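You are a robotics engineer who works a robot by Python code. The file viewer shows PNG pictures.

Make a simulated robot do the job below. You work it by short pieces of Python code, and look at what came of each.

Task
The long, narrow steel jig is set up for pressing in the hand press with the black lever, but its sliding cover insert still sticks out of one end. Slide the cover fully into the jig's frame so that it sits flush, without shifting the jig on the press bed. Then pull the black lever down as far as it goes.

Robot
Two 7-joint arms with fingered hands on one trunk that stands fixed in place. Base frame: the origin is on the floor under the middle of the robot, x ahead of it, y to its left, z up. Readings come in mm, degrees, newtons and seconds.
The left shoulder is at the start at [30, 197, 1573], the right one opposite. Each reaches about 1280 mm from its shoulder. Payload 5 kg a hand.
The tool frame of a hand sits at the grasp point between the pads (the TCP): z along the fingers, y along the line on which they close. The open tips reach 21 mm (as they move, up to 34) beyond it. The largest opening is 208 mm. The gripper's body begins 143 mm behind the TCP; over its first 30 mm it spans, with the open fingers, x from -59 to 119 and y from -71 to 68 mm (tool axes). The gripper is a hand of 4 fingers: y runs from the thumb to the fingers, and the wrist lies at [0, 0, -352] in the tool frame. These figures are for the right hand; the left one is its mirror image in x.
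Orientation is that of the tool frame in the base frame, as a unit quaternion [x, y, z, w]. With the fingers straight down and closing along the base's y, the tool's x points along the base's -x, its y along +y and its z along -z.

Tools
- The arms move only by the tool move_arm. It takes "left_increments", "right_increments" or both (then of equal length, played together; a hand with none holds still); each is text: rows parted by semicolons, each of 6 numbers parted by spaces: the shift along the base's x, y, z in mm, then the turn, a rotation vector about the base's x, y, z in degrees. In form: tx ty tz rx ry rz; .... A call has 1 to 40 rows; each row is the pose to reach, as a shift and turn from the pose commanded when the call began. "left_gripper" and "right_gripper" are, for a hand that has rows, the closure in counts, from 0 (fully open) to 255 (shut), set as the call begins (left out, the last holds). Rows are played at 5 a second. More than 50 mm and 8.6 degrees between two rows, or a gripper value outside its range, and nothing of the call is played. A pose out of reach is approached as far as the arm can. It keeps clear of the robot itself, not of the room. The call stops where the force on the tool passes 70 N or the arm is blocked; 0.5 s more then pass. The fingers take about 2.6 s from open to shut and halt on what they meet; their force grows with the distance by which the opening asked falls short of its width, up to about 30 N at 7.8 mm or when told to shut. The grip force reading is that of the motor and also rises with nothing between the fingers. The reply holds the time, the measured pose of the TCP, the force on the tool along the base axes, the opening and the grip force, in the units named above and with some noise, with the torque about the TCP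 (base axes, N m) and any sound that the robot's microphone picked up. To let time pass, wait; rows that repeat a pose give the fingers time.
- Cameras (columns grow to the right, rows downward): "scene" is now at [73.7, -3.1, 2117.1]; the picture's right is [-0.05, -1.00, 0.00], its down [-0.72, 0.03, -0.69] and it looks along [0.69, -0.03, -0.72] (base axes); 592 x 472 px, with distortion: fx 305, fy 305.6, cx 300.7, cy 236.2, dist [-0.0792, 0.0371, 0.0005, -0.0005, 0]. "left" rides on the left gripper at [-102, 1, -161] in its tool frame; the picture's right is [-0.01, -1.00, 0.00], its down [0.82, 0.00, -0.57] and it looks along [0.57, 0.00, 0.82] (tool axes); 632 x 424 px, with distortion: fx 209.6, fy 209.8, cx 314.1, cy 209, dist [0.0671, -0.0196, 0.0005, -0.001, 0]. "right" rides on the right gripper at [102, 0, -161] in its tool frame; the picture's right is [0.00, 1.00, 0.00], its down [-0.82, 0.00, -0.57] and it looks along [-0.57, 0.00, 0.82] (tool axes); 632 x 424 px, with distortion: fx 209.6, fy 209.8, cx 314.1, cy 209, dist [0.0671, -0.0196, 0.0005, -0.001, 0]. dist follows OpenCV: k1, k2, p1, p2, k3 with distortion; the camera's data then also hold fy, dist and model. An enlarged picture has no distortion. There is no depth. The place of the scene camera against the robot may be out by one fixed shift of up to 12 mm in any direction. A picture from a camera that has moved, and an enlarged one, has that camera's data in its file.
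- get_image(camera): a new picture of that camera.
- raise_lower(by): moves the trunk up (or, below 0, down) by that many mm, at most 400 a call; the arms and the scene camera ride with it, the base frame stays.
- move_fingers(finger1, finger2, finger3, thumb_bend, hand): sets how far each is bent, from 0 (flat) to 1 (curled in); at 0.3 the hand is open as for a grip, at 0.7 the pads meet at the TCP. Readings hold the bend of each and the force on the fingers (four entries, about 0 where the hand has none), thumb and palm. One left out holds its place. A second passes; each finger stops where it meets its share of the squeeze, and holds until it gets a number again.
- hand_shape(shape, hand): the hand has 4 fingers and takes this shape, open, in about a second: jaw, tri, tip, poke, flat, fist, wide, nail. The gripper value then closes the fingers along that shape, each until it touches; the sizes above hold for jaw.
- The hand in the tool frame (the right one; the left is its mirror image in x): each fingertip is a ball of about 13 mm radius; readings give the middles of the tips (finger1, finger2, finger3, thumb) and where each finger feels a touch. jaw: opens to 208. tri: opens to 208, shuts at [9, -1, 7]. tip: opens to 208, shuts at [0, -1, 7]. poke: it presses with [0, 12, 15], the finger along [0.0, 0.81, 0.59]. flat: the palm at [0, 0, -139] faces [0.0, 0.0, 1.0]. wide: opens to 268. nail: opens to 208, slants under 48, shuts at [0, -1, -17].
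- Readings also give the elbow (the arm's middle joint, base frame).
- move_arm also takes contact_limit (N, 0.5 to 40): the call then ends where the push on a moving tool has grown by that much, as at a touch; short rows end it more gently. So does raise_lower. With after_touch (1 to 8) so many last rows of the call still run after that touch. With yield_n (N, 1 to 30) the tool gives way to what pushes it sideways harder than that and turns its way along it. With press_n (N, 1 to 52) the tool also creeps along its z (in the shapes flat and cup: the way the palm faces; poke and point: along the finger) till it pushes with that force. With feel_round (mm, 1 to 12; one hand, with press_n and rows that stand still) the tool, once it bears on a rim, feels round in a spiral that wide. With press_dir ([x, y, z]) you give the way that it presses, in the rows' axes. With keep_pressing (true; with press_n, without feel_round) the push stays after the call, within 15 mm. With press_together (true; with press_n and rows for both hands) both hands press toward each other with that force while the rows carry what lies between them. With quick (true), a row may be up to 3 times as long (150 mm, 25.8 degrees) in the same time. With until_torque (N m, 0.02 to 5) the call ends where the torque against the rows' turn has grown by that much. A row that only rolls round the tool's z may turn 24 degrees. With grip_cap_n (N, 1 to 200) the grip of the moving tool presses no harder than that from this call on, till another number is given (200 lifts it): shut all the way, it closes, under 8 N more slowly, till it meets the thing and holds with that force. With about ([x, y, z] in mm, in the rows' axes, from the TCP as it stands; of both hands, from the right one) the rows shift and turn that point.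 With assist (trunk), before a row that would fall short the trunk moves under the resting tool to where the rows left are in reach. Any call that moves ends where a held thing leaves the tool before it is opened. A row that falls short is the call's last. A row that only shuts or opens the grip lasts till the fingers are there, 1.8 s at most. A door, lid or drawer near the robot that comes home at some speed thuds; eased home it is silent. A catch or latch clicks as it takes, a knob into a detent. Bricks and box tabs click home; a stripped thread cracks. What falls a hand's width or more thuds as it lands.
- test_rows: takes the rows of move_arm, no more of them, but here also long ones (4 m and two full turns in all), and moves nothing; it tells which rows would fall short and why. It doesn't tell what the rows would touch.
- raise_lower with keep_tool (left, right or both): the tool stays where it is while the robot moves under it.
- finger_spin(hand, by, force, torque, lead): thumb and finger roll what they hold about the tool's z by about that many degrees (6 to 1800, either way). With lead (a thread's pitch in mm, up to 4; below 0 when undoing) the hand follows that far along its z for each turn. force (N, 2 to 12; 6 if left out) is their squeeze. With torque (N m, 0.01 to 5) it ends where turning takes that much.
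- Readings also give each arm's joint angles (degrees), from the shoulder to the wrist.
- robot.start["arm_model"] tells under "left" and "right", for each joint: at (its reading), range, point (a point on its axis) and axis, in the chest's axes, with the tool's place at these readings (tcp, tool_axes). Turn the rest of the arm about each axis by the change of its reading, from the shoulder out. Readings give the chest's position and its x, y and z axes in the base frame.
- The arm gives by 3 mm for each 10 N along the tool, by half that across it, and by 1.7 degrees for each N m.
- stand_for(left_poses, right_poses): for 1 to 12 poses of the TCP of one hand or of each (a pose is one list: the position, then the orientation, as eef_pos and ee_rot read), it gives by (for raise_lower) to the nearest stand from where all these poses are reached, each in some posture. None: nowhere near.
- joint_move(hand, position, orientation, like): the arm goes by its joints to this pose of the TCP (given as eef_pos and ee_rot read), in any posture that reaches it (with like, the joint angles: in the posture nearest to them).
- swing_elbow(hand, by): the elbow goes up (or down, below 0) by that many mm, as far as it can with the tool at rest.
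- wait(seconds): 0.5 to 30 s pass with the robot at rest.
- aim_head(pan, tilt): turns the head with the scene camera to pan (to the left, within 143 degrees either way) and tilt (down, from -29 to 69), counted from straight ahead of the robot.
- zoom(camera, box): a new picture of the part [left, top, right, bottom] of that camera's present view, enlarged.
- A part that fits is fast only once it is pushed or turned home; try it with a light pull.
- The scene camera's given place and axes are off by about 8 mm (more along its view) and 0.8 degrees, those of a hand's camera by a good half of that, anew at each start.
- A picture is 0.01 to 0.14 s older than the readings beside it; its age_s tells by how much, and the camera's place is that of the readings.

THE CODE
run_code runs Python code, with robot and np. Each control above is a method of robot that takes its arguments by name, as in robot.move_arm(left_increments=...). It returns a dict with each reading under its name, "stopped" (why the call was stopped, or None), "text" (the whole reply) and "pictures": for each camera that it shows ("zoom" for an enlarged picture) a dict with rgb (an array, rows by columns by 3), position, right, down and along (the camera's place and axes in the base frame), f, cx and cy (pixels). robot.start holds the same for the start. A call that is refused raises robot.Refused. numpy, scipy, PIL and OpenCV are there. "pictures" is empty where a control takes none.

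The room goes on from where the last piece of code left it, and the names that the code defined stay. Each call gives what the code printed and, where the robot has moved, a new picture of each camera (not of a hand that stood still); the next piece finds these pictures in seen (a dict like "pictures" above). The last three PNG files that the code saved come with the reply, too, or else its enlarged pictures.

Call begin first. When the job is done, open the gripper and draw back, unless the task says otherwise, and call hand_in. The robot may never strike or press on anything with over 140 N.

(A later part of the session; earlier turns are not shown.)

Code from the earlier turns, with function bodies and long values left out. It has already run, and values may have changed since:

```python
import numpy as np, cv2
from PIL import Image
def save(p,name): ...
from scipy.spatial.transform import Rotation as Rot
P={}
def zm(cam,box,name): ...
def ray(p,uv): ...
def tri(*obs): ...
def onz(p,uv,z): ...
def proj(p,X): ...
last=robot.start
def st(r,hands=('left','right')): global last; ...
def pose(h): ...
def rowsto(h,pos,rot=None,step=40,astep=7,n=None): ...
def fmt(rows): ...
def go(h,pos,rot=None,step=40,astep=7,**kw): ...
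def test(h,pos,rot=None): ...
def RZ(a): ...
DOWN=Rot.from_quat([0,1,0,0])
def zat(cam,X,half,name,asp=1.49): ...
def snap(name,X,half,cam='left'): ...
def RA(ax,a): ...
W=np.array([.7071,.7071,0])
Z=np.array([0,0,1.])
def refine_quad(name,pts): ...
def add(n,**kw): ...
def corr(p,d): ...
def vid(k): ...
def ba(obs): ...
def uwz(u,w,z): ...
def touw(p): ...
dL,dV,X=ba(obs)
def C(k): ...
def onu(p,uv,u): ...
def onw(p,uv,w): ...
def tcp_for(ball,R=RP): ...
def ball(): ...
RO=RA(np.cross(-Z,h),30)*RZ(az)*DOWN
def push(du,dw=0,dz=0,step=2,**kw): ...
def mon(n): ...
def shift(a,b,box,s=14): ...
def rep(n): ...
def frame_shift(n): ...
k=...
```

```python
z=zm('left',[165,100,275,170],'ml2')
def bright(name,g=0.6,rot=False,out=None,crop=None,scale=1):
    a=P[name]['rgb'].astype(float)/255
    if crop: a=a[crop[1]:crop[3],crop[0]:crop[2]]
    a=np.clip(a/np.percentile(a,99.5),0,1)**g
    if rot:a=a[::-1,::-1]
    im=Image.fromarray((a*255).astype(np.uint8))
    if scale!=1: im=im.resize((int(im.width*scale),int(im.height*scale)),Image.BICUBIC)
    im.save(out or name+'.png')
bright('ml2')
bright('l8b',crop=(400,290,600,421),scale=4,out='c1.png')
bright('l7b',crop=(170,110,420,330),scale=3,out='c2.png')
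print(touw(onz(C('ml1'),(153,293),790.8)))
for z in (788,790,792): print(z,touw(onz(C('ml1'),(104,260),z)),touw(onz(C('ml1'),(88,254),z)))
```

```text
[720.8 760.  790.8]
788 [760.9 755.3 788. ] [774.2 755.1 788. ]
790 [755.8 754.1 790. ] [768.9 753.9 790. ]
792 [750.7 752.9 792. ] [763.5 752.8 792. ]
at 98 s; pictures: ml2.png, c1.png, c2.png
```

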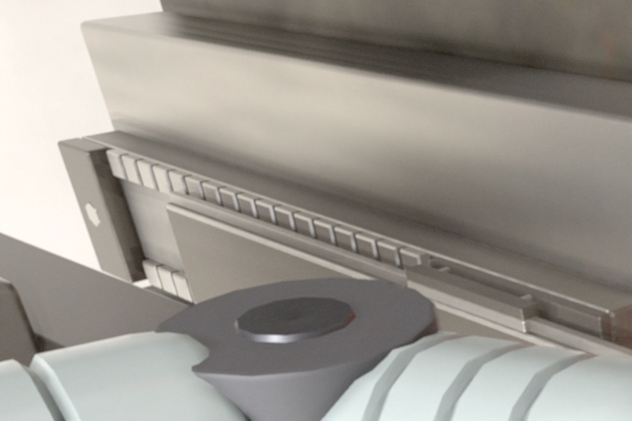

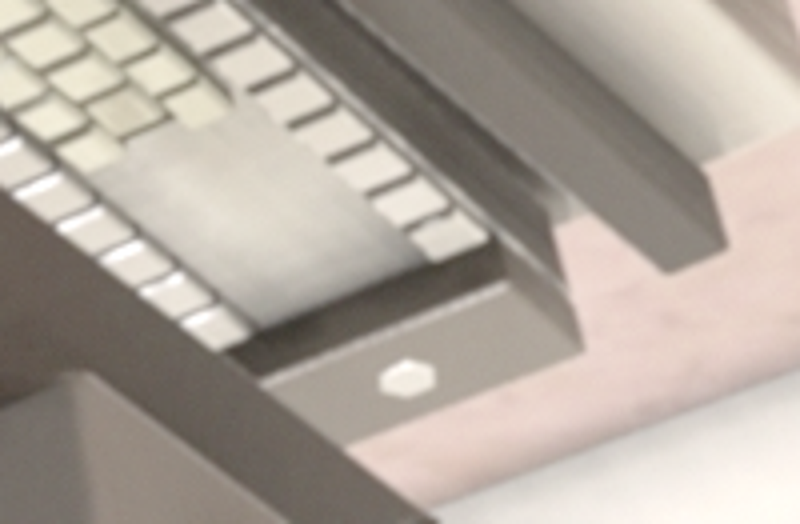

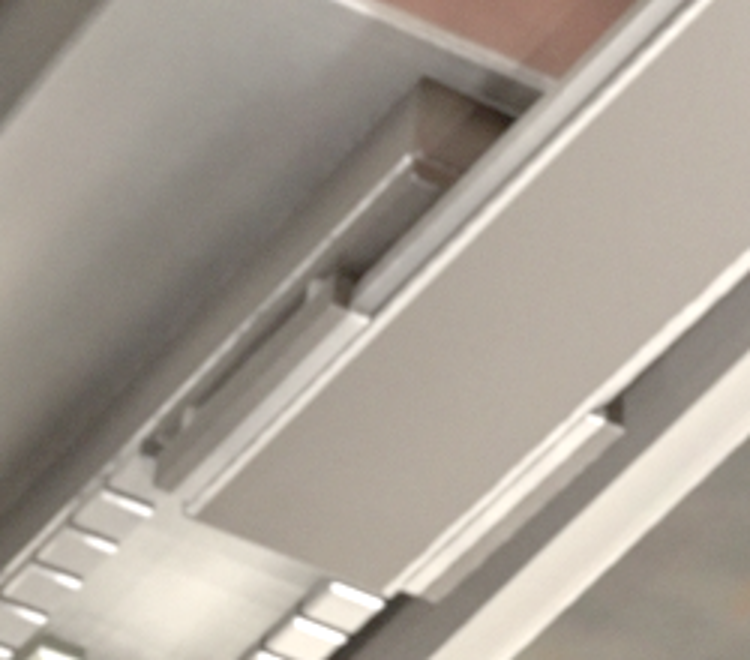

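```python
Xp,e=tri((C('ml2'),(93,214)),(C('l8b'),(502,384.75)),(C('l7'),(146,381)));print('pin',touw(Xp),e)
for z in (788,789,790):
    print(z,touw(onz(C('l8b'),(527,360.75),z)),touw(onz(C('l8b'),(545.75,377.5),z)),touw(onz(C('ml2'),(86,151),z)),touw(onz(C('ml2'),(60,143),z)))
push(14,dw=-1.2,step=1.5);mon(k);rep(k);k+=1
if np.linalg.norm(frame_shift(k-1)[0])<1:
    push(14,step=1.2);mon(k);rep(k);k+=1
zat('left',uwz(720,765,790),35,'ml3');bright('ml3')
```

```text
pin [769.7 771.  788.7] [0.7 0.3 0.4]
788 [762.7 786.2 788. ] [777.6 786.2 788. ] [761.7 755.2 788. ] [775.2 755.5 788. ]
789 [761.1 786.8 789. ] [775.9 786.8 789. ] [759.1 754.6 789. ] [772.5 754.9 789. ]
790 [759.5 787.4 790. ] [774.2 787.4 790. ] [756.5 754.  790. ] [769.8 754.3 790. ]
t 100.6 stopped None
t 101.2 stopped None
ball [546.  769.7 791.3] F uwz [-0.6 -0.7 -0.4] fing [0.1, 0.0, 0.1, 0.1, 0.6, 0.0] tip [0.4, 0.0, 5.0]
left_touch: [-, -, -, [0.3, 11.2, 13.9]]
scene: bolt (-0.4, 0.05, 0.96) sign (-0.61, -0.21, 0.97) frame side (-10.11, 7.31, 0.69) frame end (-0.56, 0.22, 0.91)
right: bolt (-0.49, 0.01, 0.99) frame end (-0.77, -0.1, 0.98)
t 104.0 stopped None
t 104.6 stopped None
ball [561.  770.7 790. ] F uwz [-0.4 -0.2 -0.8] fing [0.0, 0.0, 0.0, 0.0, 0.5, 0.0] tip [0.2, 0.3, 6.1]
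left_touch: [-, -, -, [1.0, 10.9, 15.1]]
scene: bolt (-0.54, 0.01, 0.96) sign (-0.73, -0.15, 0.98) frame side (-10.04, 7.24, 0.7) frame end (-0.62, 0.16, 0.84)
right: bolt (-0.3, -0.01, 0.99) frame end (-0.53, -0.17, 0.97)
at 105 s; pictures: scene, left, ms8.png, mr8.png, ml3.png
```

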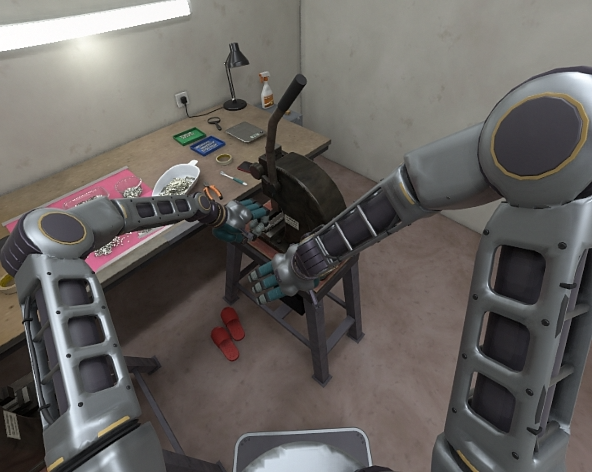

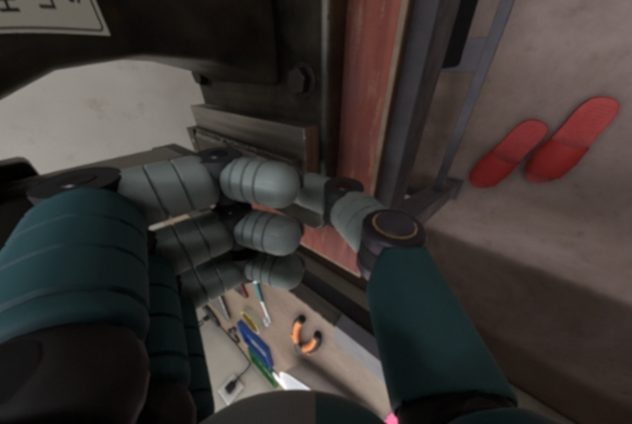

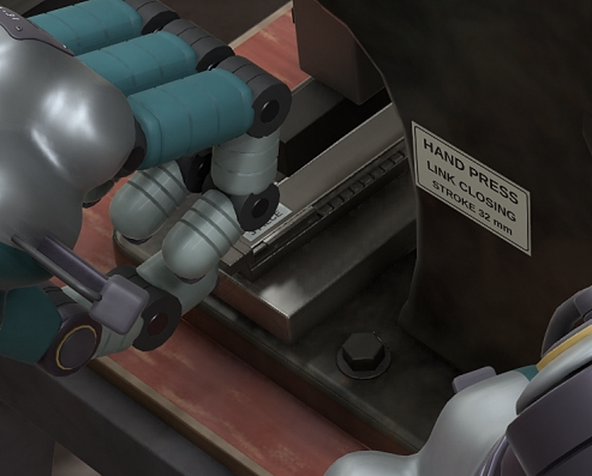

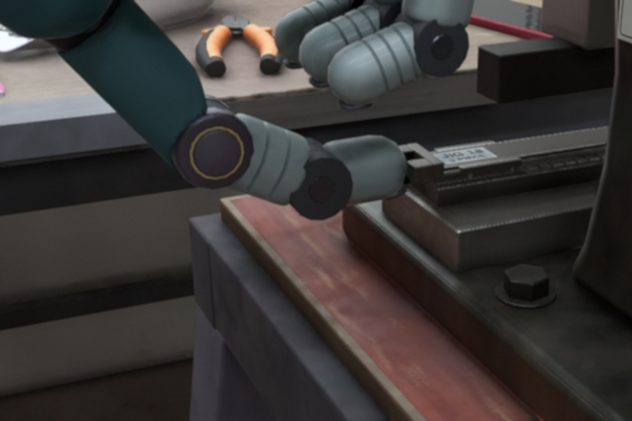

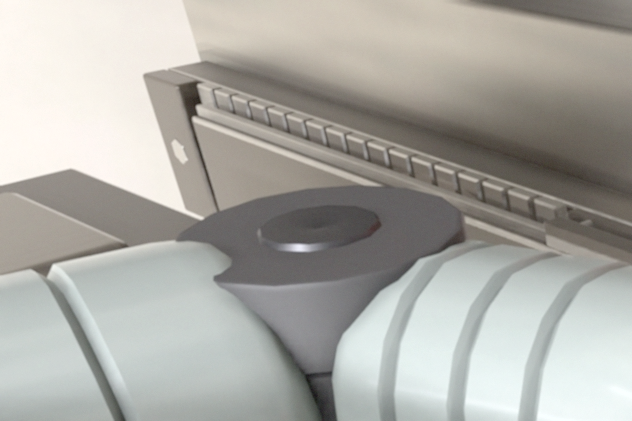

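```python
def fine(n,ref=8):
    a=shift('mr%d'%ref,'mr%d'%n,(75,110,135,160),4)
    f=shift('mr%d'%ref,'mr%d'%n,(35,236,135,258),4)
    c=shift('mr%d'%ref,'mr%d'%n,(135,256,190,276),34)
    s0=shift('ms%d'%ref,'ms%d'%n,(335,325,395,385),4);s1=shift('ms%d'%ref,'ms%d'%n,(335,175,400,215),4)
    print('  right px: frame %.2f %.2f (q %.2f) cover %.2f %.2f (q %.2f) | scene frame %.2f %.2f (q %.2f)'%(f[0]-a[0],f[1]-a[1],f[2],c[0]-a[0],c[1]-a[1],c[2],s1[0]-s0[0],s1[1]-s0[1],s1[2]))
    return np.hypot(f[0]-a[0],f[1]-a[1]),c[0]-a[0]
for du in (3,2,1.5,1,1):
    r=push(du,step=0.7);mon(k);fs,c=fine(k);k+=1
    if fs>0.6 or r['left_finger forces'][4]>1.5: break
zat('left',uwz(720,765,790),35,'ml4');bright('ml4')
```

```text
t 105.6 stopped None
t 106.2 stopped None
ball [562.4 771.8 791.7] F uwz [-0.1 -0.1  0.1] fing [0.0, 0.0, 0.0, 0.0, 0.7, 0.1] tip [0.2, 0.3, 6.1]
left_touch: [-, -, -, [1.4, 11.3, 15.0]]
  right px: frame -0.03 0.00 (q 1.00) cover -3.21 0.48 (q 0.92) | scene frame 0.03 0.00 (q 0.99)
t 107.2 stopped None
t 107.8 stopped None
ball [564.5 771.4 791.8] F uwz [ 0.4 -0.1  0.1] fing [0.1, 0.0, 0.1, 0.1, 0.3, 0.0] tip [0.2, 0.3, 6.1]
  right px: frame 0.21 0.01 (q 0.98) cover -7.90 1.18 (q 0.95) | scene frame 0.01 -0.05 (q 0.99)
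t 108.7 stopped None
t 109.3 stopped None
ball [566.3 770.7 790.6] F uwz [-0.7  0.3  0.9] fing [0.0, 0.1, 0.0, 0.1, 0.4, 0.0] tip [0.2, 0.3, 6.1]
left_touch: [-, -, -, [5.3, 10.6, 14.7]]
  right px: frame 0.06 -0.02 (q 0.99) cover -9.77 1.44 (q 0.93) | scene frame 0.05 -0.01 (q 0.99)
t 110.2 stopped None
t 110.8 stopped None
ball [568.3 770.9 789.9] F uwz [-0.9  0.4  0.8] fing [0.1, 0.0, 0.1, 0.1, 0.8, 0.0] tip [0.2, 0.3, 6.1]
left_touch: [-, -, -, [1.3, 10.5, 15.4]]
  right px: frame -0.20 0.00 (q 0.99) cover -11.41 1.69 (q 0.94) | scene frame 0.07 0.02 (q 0.99)
t 111.7 stopped None
t 112.3 stopped None
ball [566.6 770.4 790.9] F uwz [-0.6  1.2 -0.9] fing [0.0, 0.1, 0.1, 0.0, 0.8, 0.0] tip [0.2, 0.3, 6.1]
left_touch: [-, -, -, [-3.0, 11.4, 15.4]]
  right px: frame 0.16 -0.04 (q 0.99) cover -12.72 1.90 (q 0.96) | scene frame 0.00 0.00 (q 0.99)
at 112 s; pictures: scene, left, ms13.png, mr13.png, ml4.png
```

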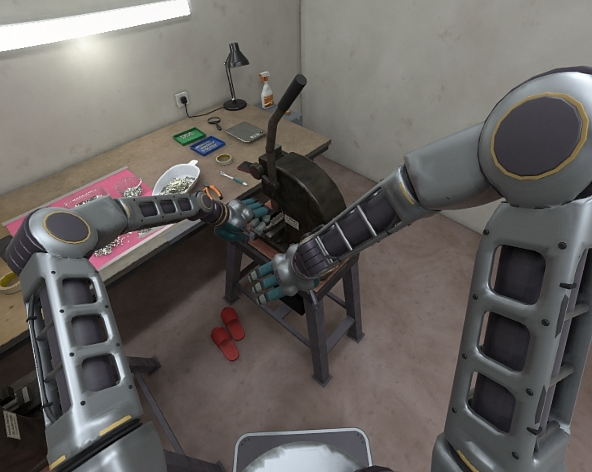

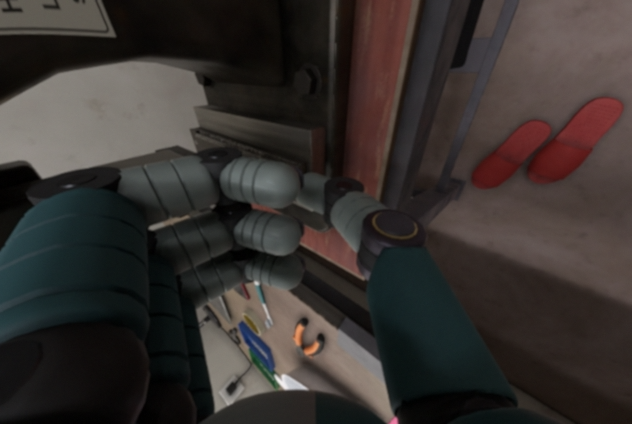

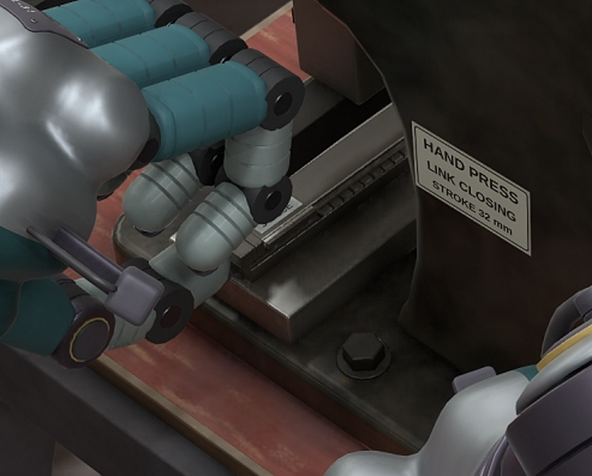

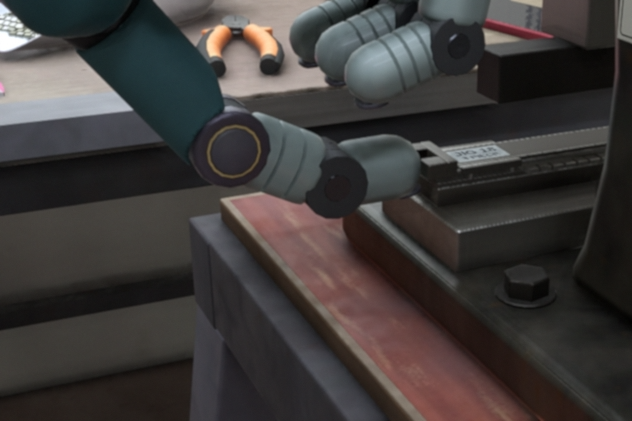

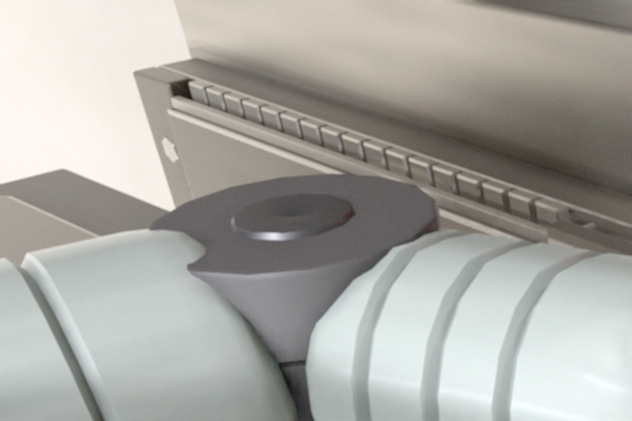

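```python
for i in range(10):
    r=push(0.7,step=0.35);mon(k);fs,c=fine(k);k+=1
    if fs>0.5 or r['left_finger forces'][4]>1.4: break
zat('left',uwz(720,765,790),35,'ml5');bright('ml5')
```

```text
t 113.1 stopped None
t 113.7 stopped None
ball [568.7 769.5 791.1] F uwz [-0.6  0.  -0.3] fing [0.0, 0.0, 0.0, 0.0, 0.7, 0.0] tip [0.7, -0.2, 4.8]
left_touch: [-, -, -, [-5.0, 10.3, 14.2]]
  right px: frame 0.00 0.00 (q 0.99) cover -13.30 2.01 (q 0.96) | scene frame 0.05 0.03 (q 0.99)
t 114.6 stopped None
t 115.2 stopped None
ball [569.8 768.1 790.6] F uwz [-1.8 -0.1  0.8] fing [0.0, 0.1, 0.0, 0.0, 1.4, 0.0] tip [0.3, 0.2, 5.5]
left_touch: [-, -, -, [-4.3, 9.7, 14.8]]
  right px: frame 0.15 -0.02 (q 0.99) cover -15.01 2.22 (q 0.96) | scene frame 0.06 0.04 (q 0.98)
t 115.7 stopped None
t 116.3 stopped None
ball [569.6 770.3 791.5] F uwz [-2.9 -0.2 -0.6] fing [0.1, 0.0, 0.1, 0.0, 2.0, 0.0] tip [0.3, 0.2, 5.5]
left_touch: [-, -, -, [-3.9, 10.5, 14.4]]
  right px: frame -0.23 -0.04 (q 0.99) cover -15.23 2.23 (q 0.96) | scene frame 0.07 0.04 (q 0.98)
at 116 s; pictures: scene, ms16.png, mr16.png, ml5.png
```

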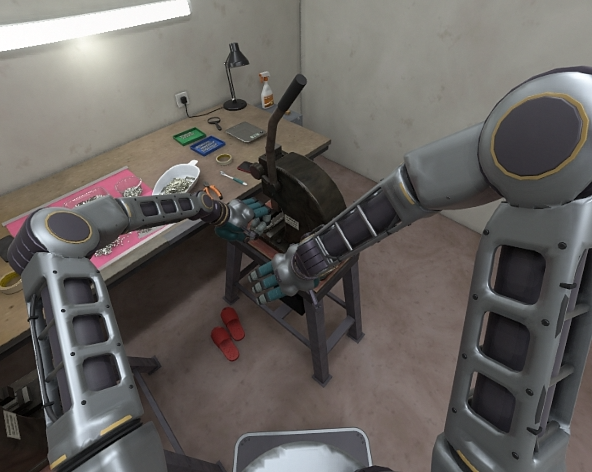

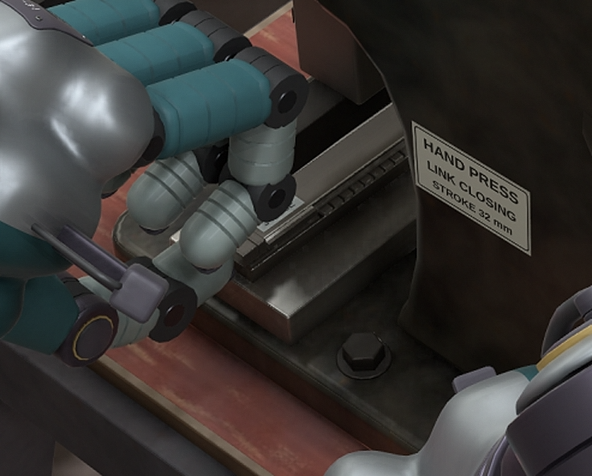

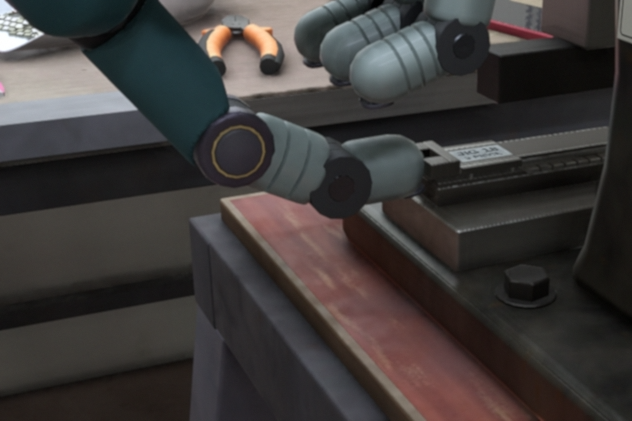

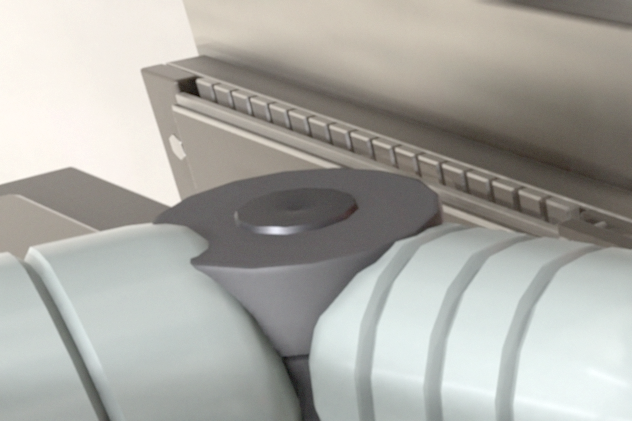

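```python
push(-8,step=2)
push(-130,step=20)
mon(k);fine(k);rep(k);k+=1
zm('right',[268,190,338,237],'c3');bright('c3',rot=True)
```

```text
t 117.4 stopped None
t 118.0 stopped None
ball [564.3 771.2 792. ] F uwz [0.6 1.  0.5] fing [0.0, 0.0, 0.0, 0.0, 0.0, 0.1] tip [-0.2, -0.4, 4.9]
t 120.0 stopped None
t 120.6 stopped None
ball [434.5 772.6 792.3] F uwz [-0.1  1.  -0.1] fing [0.0, 0.1, 0.0, 0.1, 0.0, 0.0] tip [-0.2, -0.4, 4.9]
  right px: frame -0.36 0.13 (q 0.97) cover -15.21 2.23 (q 0.90) | scene frame 0.13 0.08 (q 0.95)
scene: bolt (0.38, -0.06, 0.97) sign (0.45, -0.27, 0.96) frame side (-9.01, 7.25, 0.69) frame end (1.6, -1.16, 0.77)
right: bolt (-0.89, -0.07, 0.99) frame end (-0.81, -0.08, 0.96)
at 121 s; pictures: scene, left, ms17.png, mr17.png, c3.png
```

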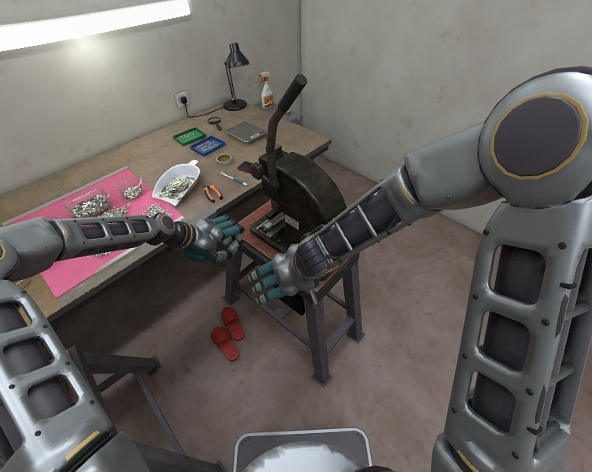

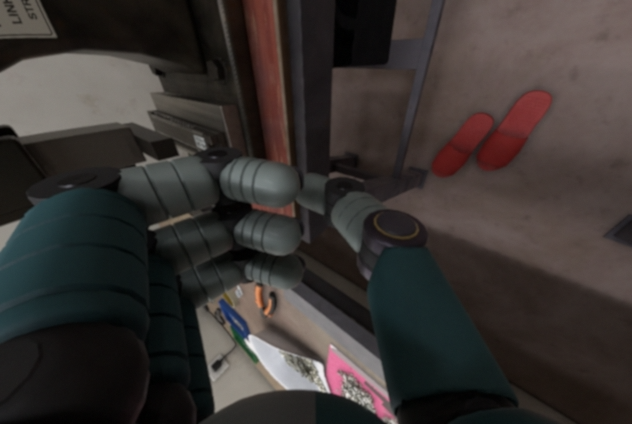

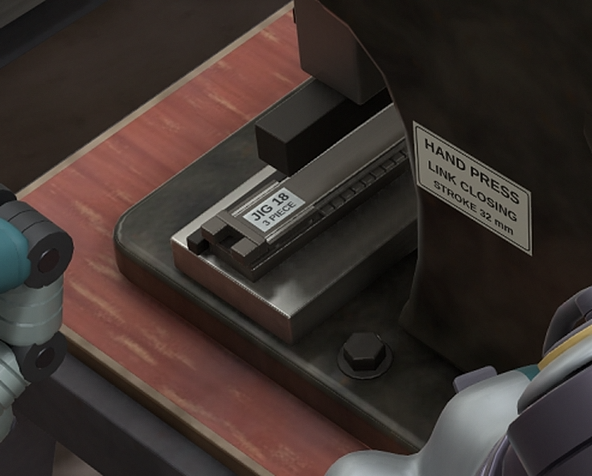

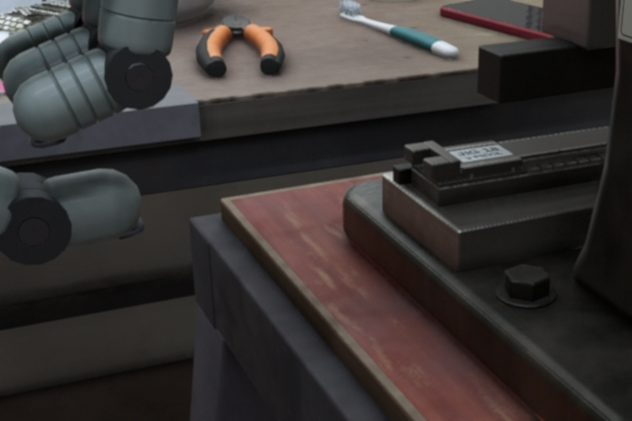

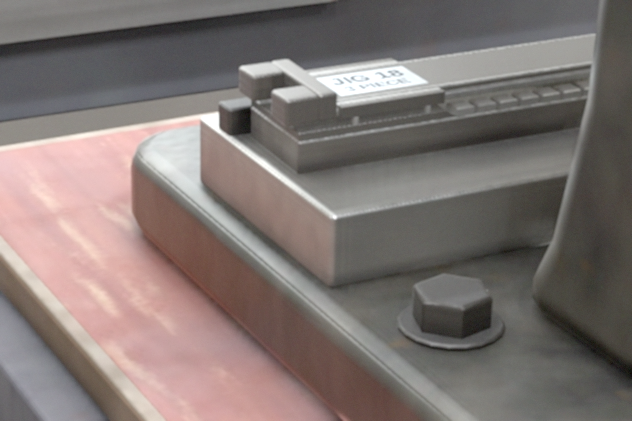

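```python
go('right',[540,-80,1000],RO)
go('right',[500,-350,1200],DOWN)
go('left',uwz(380,770,870),RZ(-225)*DOWN)
r=st(robot.hand_shape(shape='wide',hand='left'),())
go('left',[935,290,860],RZ(-265)*DOWN,contact_limit=8)
snap('m1',uwz(680,770,790),45);bright('m1')
zat('left',uwz(620,770,790),35,'m1b');bright('m1b')
zat('left',uwz(750,770,790),35,'m1c');bright('m1c')
```

```text
right pos [539.9, -77.8, 1001.8] rot [-0.186, 0.947, 0.049, 0.258] F [-0.4, -0.3, -0.2] T [0.03, 0.01, 0.0] gap 207.8 J [-16.3, 4.8, -0.2, 143.1, -66.3, 15.3, -39.0] elb [110.6, -339.2, 1611.9]
t 122.0 stopped None
right pos [502.5, -347.4, 1197.8] rot [0.001, 1.0, 0.001, 0.0] F [1.0, -0.7, -0.2] T [-0.02, -0.03, -0.02] gap 207.8 J [-4.3, -2.1, -5.2, 105.1, -20.6, 77.2, -86.1] elb [54.5, -361.3, 1609.6]
t 125.0 stopped None
left pos [810.6, 275.5, 870.4] rot [0.924, -0.383, 0.0, -0.001] F [-1.9, 0.5, 0.2] T [-0.02, -0.15, 0.02] gap 0.0 J [22.3, 51.9, 32.8, 74.9, -50.3, 67.9, -111.6] elb [409.6, 408.5, 1365.8]
t 128.3 stopped None
t 129.2 stopped None
left pos [934.9, 290.9, 860.0] rot [0.736, -0.677, -0.002, 0.0] F [-1.0, 0.5, 0.4] T [-0.06, -0.04, -0.09] gap 267.3 J [13.5, 71.6, 35.5, 32.8, -54.1, 83.4, -167.3] elb [488.3, 316.3, 1240.3]
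t 134.9 stopped None
t 135.4 stopped None
at 135 s; pictures: scene, right, left, m1.png, m1b.png, m1c.png
```

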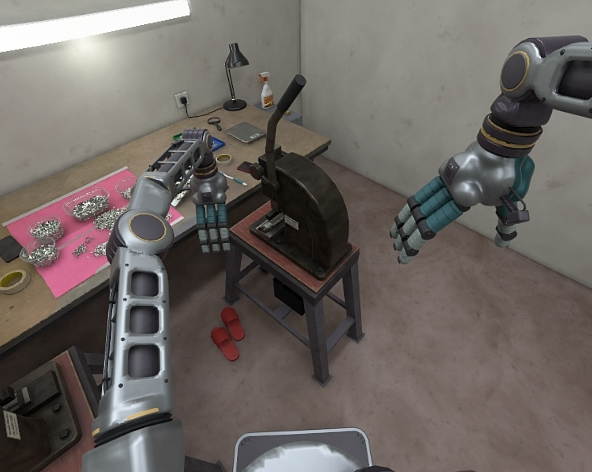

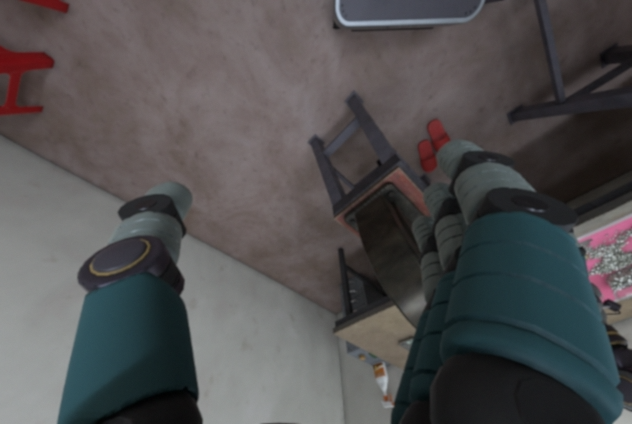

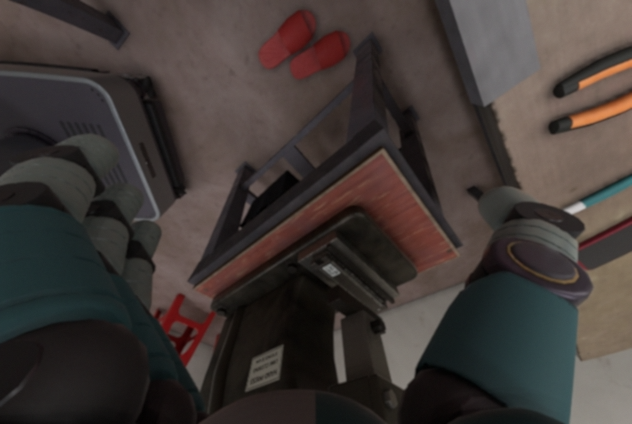

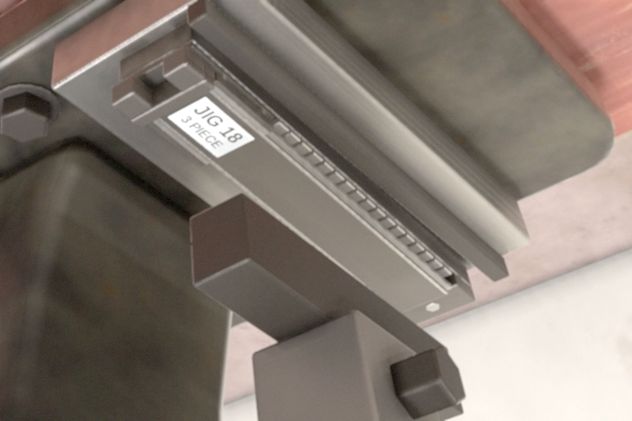

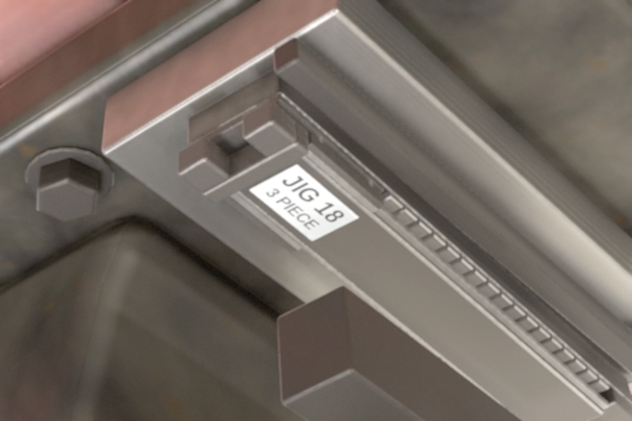

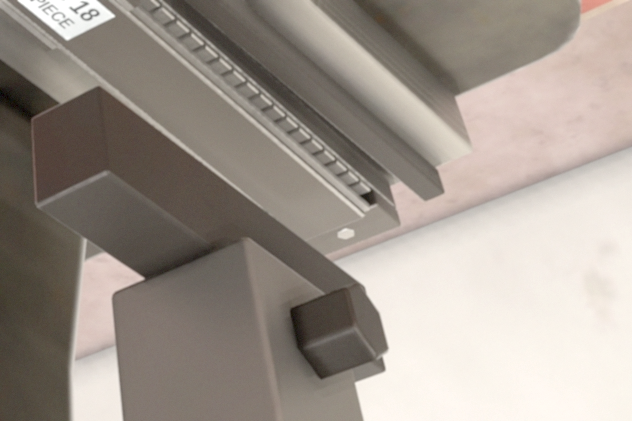

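```python
q=refine_quad('m1b',[(249,189),(298,164),(358,217),(311,241)])
for n,uv in zip('ABCD',q): print(n,touw(onz(C('m1b'),uv,791.3)),touw(X[n]))
print('bedB',touw(onz(C('m1b'),(103,152),771.8)),touw(X['bedB']),'bedF',touw(onz(C('m1b'),(337,9),771.7)),touw(X['bedF']))
print('pin',touw(onz(C('m1c'),(346,233.5),788.7)),touw(onz(C('l8b'),(502,384.75),788.7)))
print('head',touw(onz(C('m1c'),(362,217),790.8)),'block inner',touw(onz(C('m1c'),(379,205),788.5)))
G,e=tri((C('l6b'),(253,232)),(C('l7b'),(283,213)),(C('l8b'),(202,187)));print('guide start back',touw(G),e)
G,e=tri((C('l6b'),(374,233)),(C('l7b'),(378,253)));print('guide start front',touw(G),e)
print('bar inner',touw(onz(C('m1b'),(307,151),795)),touw(onz(C('m1b'),(215,203),795)))
bright('m1b',crop=(160,80,400,260),scale=4,out='c1.png')
bright('m1c',crop=(280,150,440,270),scale=5,out='c2.png')
bright('c3',crop=(170,230,430,380),scale=4,out='c4.png',rot=True)
```

```text
A [605.9 760.1 791.3] [478.6 761.9 791.3]
B [605.9 776.6 791.3] [478.6 778.2 791.3]
C [634.5 776.7 791.3] [507.  778.2 791.4]
D [634.5 760.2 791.3] [507.  761.9 791.3]
bedB [585.6 723.5 771.8] [584.5 726.  771.8] bedF [583.3 808.5 771.7] [582.5 810.  771.7]
pin [773.2 769.1 788.7] [770.2 770.7 788.7]
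head [764.4 779.2 790.8] block inner [765.6 785.2 788.5]
guide start back [600.3 755.  791.5] [0.4 0.3 0.2]
guide start front [600.3 786.5 791.2] [0. 0.]
bar inner [600.1 784.2 795. ] [601.  752.4 795. ]
at 135 s; pictures: c1.png, c2.png, c4.png
```

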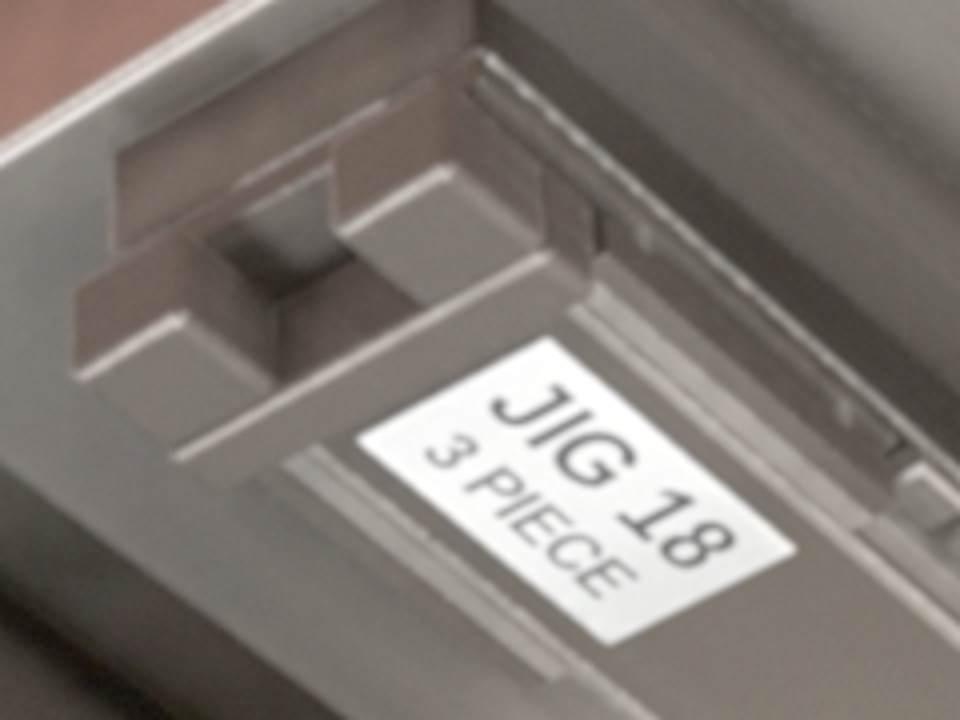

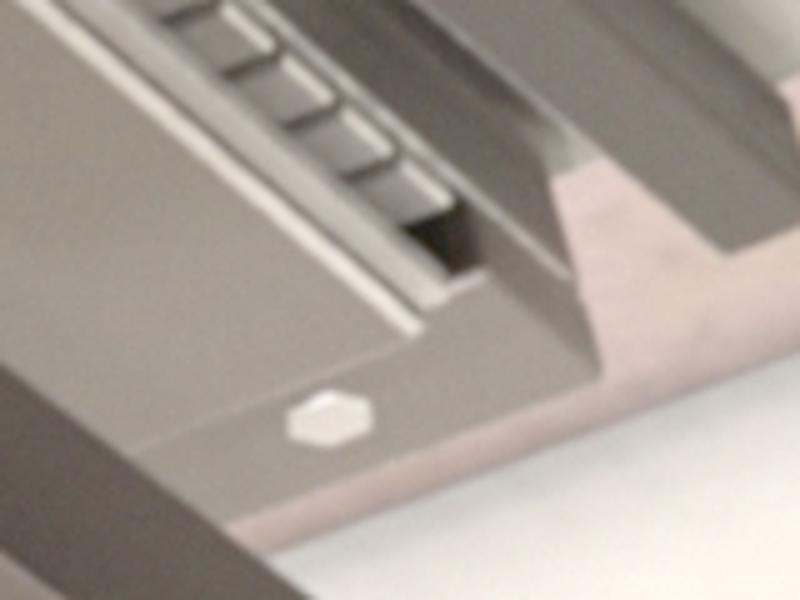

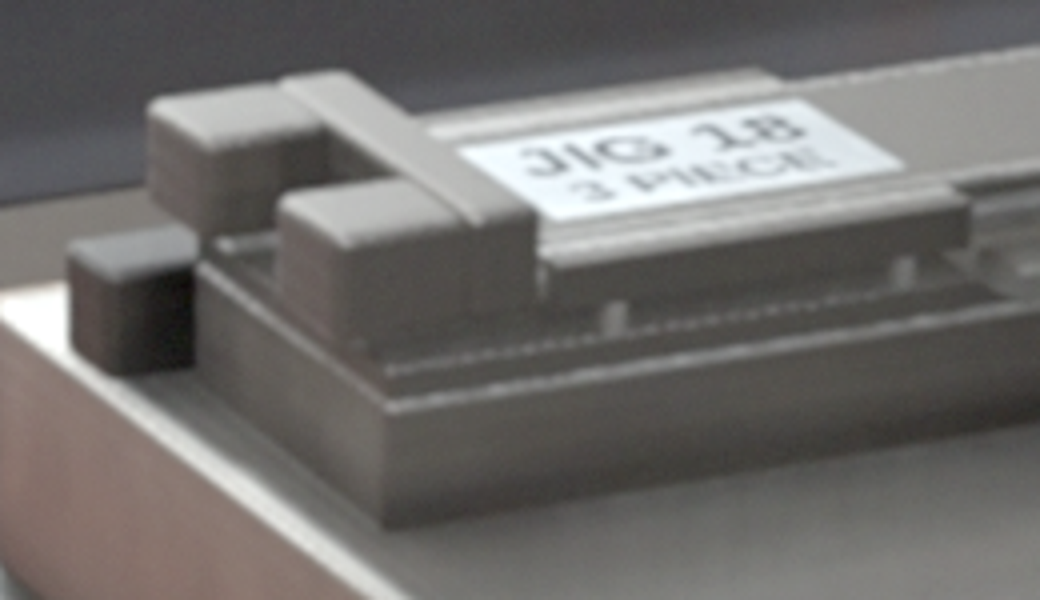

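```python
go('left',uwz(360,800,900),RZ(-225)*DOWN)
R10=RA(-W,45)*RZ(-225)*DOWN
test('left',uwz(400,700,1200),R10)
go('left',uwz(400,720,1180),R10)
snap('n1',uwz(610,650,1220),170)
bright('n1',rot=True)
```

```text
left pos [816.9, 309.8, 900.3] rot [0.926, -0.378, 0.005, -0.006] F [-1.8, 0.3, 1.2] T [-0.11, 0.03, -0.08] gap 267.3 J [24.3, 50.3, 34.5, 72.9, -50.3, 70.2, -114.0] elb [392.5, 421.2, 1373.2]
t 137.1 stopped None
every row is in reach
left fingertips at the last pose, as now bent (base frame): [[651.0, 134.0, 1181.0], [671.0, 116.0, 1207.0], [688.0, 97.0, 1234.0], [879.0, 326.0, 1211.0]]
left pos [797.2, 225.7, 1182.5] rot [0.856, -0.356, 0.347, 0.143] F [-1.3, -0.1, 0.0] T [0.03, 0.01, -0.04] gap 267.3 J [58.1, 28.7, 67.7, 95.4, -20.3, 42.5, -130.0] elb [190.9, 509.2, 1481.7]
t 139.1 stopped None
t 139.6 stopped None
at 140 s; pictures: scene, left, n1.png
```

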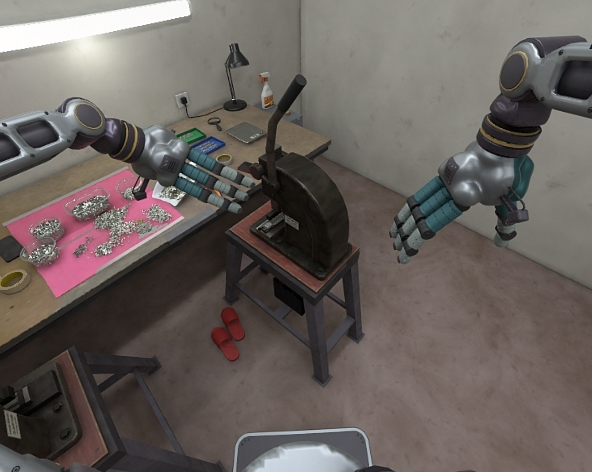

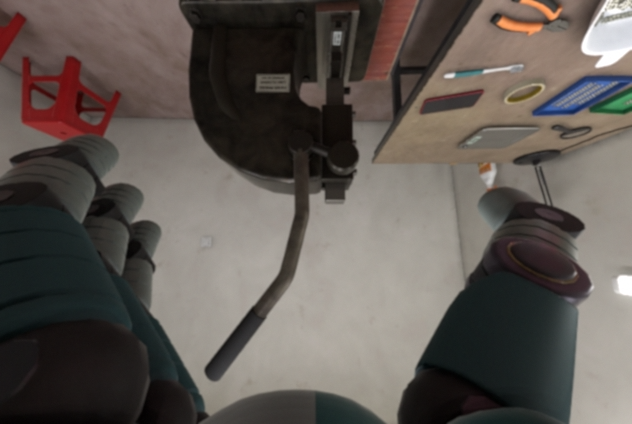

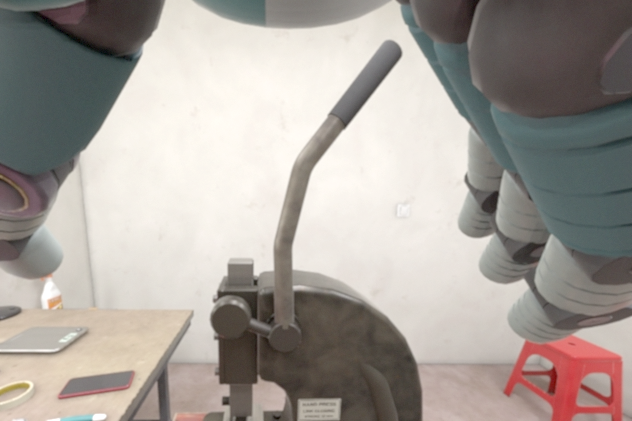

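```python
zat('left',uwz(610,690,1030),45,'n1b');bright('n1b')
zat('left',uwz(610,570,1380),70,'n1c');bright('n1c')
R11=RA(-W,40)*RZ(-225)*DOWN
R11=RZ(35)*R11
test('left',uwz(400,480,1300),R11)
go('left',uwz(400,480,1300),R11)
snap('n2',uwz(610,650,1220),170)
```

```text
every row is in reach
left fingertips at the last pose, as now bent (base frame): [[560.0, -81.0, 1281.0], [588.0, -85.0, 1305.0], [615.0, -91.0, 1329.0], [634.0, 207.0, 1310.0]]
left pos [620.8, 51.1, 1298.2] rot [0.936, -0.076, 0.344, 0.024] F [-0.4, -0.1, -0.4] T [0.14, -0.09, 0.05] gap 267.3 J [56.8, -24.3, 72.2, 116.6, 0.5, 35.7, -85.7] elb [-40.1, 180.4, 1636.1]
t 141.4 stopped None
t 141.9 stopped None
at 142 s; pictures: scene, left, n1b.png, n1c.png, n2.png
```

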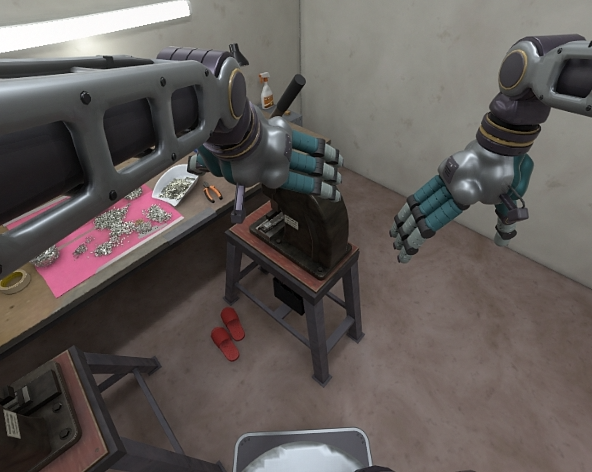

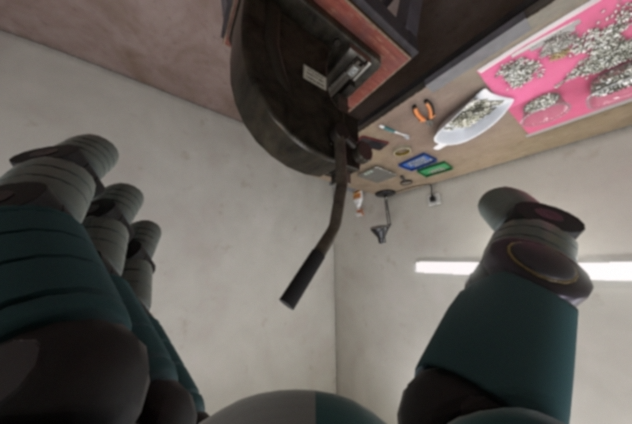

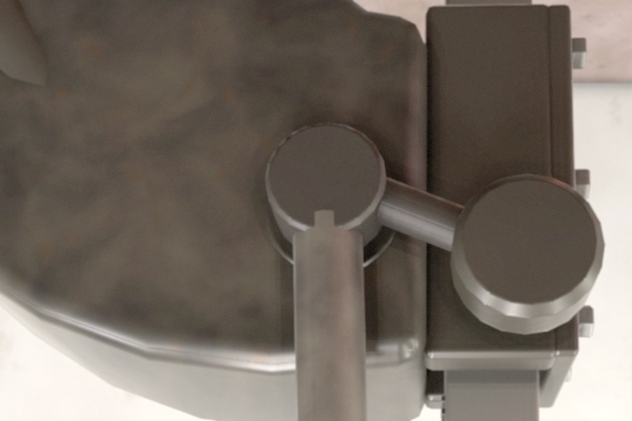

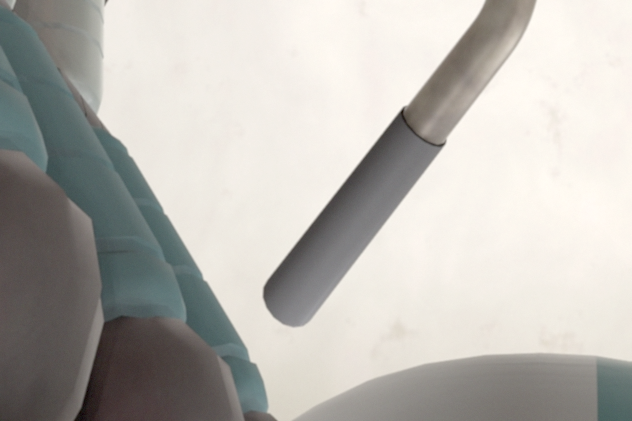

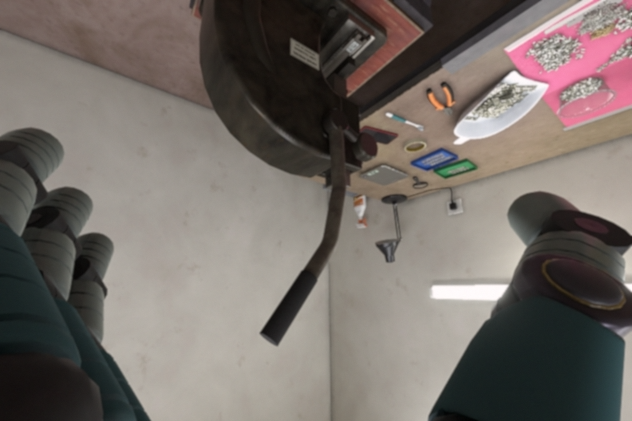

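```python
zm('left',[290,95,395,165],'n2b');bright('n2b')
zm('left',[230,210,380,315],'n2c');bright('n2c')
```

```text
at 142 s; pictures: n2b.png, n2c.png
```

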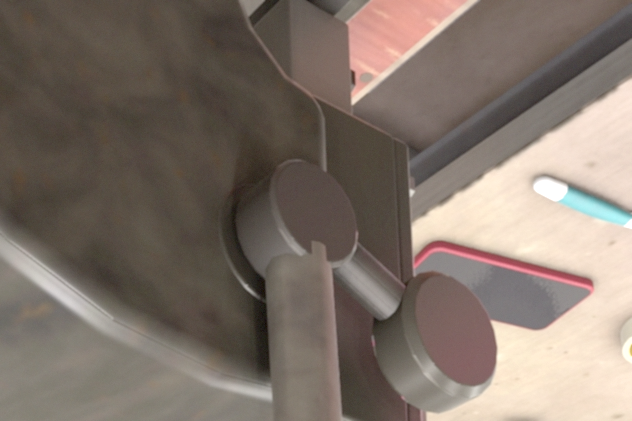

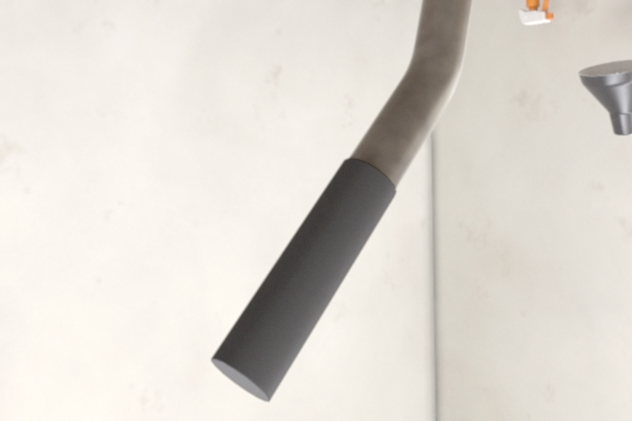

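```python
def T(name,*o):
    x,e=tri(*[(C(k),uv) for k,uv in o]);print(name,x,'uwz',touw(x),e);return x
hub=T('hub face',('n1b',(326,177)),('n2b',(314,214)))
cw=T('cw face',('n1b',(532,240)),('n2b',(455,329)))
gt=T('grip top',('n1c',(286,308)),('n2c',(241,381)))
gb=T('grip bot',('n1c',(423,128)),('n2c',(372,177)))
rb=T('rod base',('n1b',(328,240)),('n2b',(299,268)))
print('grip len',np.linalg.norm(gt-gb),'dia',np.hypot(59,41)/P['n2c']['f']*((gt-C('n2c')['position'])@C('n2c')['along']))
# press direction from stool edge
for nm,o in dict(st1=[('l7f',(88,101)),('l5f',(161,214))],st2=[('l7f',(388,258)),('l5f',(393,213))]).items(): T(nm,*o)
print(touw(onz(C('l6'),(0,54),718.5)),touw(onz(C('l6'),(630,49),718.5)))
print(touw(onz(C('l5'),(0,98),718.5)),touw(onz(C('l5'),(575,95),718.5)))
print(touw(onz(C('l7'),(130,2),718.5)),touw(onz(C('l7'),(540,202),718.5)))
```

```text
hub face [ 914.4   74.4 1034.8] uwz [ 593.9  699.2 1034.8] [1.5 1.5]
cw face [ 970.   133.6 1061.6] uwz [ 591.4  780.4 1061.6] [1. 1.]
grip top [ 830.5  -27.  1425.7] uwz [ 606.4  568.2 1425.7] [0.3 0.3]
grip bot [ 876.7   22.1 1337.5] uwz [ 604.3  635.6 1337.5] [0.6 0.6]
rod base [ 921.7   67.3 1055.9] uwz [ 604.2  699.4 1055.9] [0.6 0.6]
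grip len 110.95092115849587 dia 30.529823908494073
st1 [690.2 -98.2 694.4] uwz [557.5 418.6 694.4] [1. 1.]
st2 [1037.8  290.8  717.7] uwz [528.2 939.5 717.7] [0.2 0.2]
[540.4 626.6 718.5] [533.2 919.3 718.5]
[541.2 575.6 718.5] [533.  932.7 718.5]
[549.  636.7 718.5] [532.5 933.  718.5]
at 142 s; pictures: none, as the robot has not moved
```

```python
a=np.radians(-43.6);UP=np.array([np.cos(a),np.sin(a),0]);WP=np.cross(Z,UP)
gm=(gt+gb)/2
H=hub+UP*((gm-hub)@UP)
print('H',H,touw(H),'R',np.linalg.norm(gm-H),'plane check',(gt-H)@UP,(gb-H)@UP,(rb-H)@UP)
ga=(gt-gb);ga-=UP*(ga@UP);ga/=np.linalg.norm(ga)
xg=-ga;RG=Rot.from_matrix(np.array([xg,np.cross(UP,xg),UP]).T)
def arcpose(th,R0=None,p0=None):
    Rr=RA(UP,th);R0=RG if R0 is None else R0;p0=gm if p0 is None else p0
    return H+Rr.apply(p0-H),Rr*R0
def pl(th):
    p,R=arcpose(th);return [float(x) for x in list(p)+list(R.as_quat())]
for ths in ([0,30,60,90,110],[0,-30,-60,-80],[0,-40,-80,-100]):
    print(ths,robot.stand_for(left_poses=[pl(t) for t in ths])['text'])
print(last['chest position'],last['trunk travel left (down, up)'])
test('left',gm-UP*200,RG)
```

```text
H [ 920.9   68.2 1034.8] [ 602.9  699.4 1034.8] R 360.2851480151912 plane check 0.23022255659226745 -0.23022255659220636 1.2176529574098809
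[0, 30, 60, 90, 110] by: 0.0
[0, -30, -60, -80] by: None
[0, -40, -80, -100] by: None
[1.8, -1.5, 1158.3] [-12.0, 478.0]
every row is in reach
left fingertips at the last pose, as now bent (base frame): [[766.0, 219.0, 1500.0], [781.0, 235.0, 1470.0], [797.0, 251.0, 1441.0], [615.0, 68.0, 1290.0]]
at 142 s; pictures: scene
```

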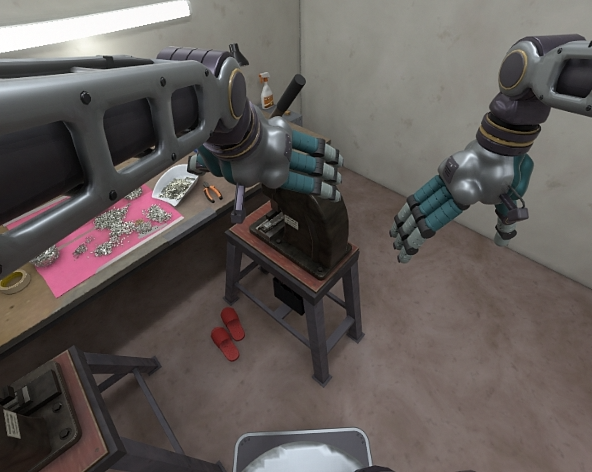

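```python
r=st(robot.hand_shape(shape='jaw',hand='left'),())
go('left',gm-UP*200,RG)
go('left',gm-UP*90,RG,contact_limit=6)
p=corr(robot.get_image(camera='left')['pictures']['left'],dL)
print(proj(p,gt),proj(p,gb),proj(p,hub))
```

```text
t 142.8 stopped None
left pos [707.9, 142.2, 1377.5] rot [0.458, 0.539, -0.041, 0.706] F [-1.1, 0.7, -0.4] T [-0.01, -0.02, 0.03] gap 207.6 J [47.7, -0.7, 33.9, 124.0, 97.9, 54.2, -83.6] elb [66.4, 366.2, 1607.4]
t 147.3 stopped None
left pos [788.1, 60.5, 1382.8] rot [0.461, 0.537, -0.033, 0.706] F [-0.4, -0.7, 0.4] T [-0.01, 0.03, 0.04] gap 207.6 J [40.8, 11.0, 42.8, 116.5, 105.6, 37.8, -92.3] elb [141.0, 409.9, 1574.7]
t 153.0 stopped None
[312.7 104.3] [312.8 194.1] [376.8 311.6]
at 153 s; pictures: scene, left
```

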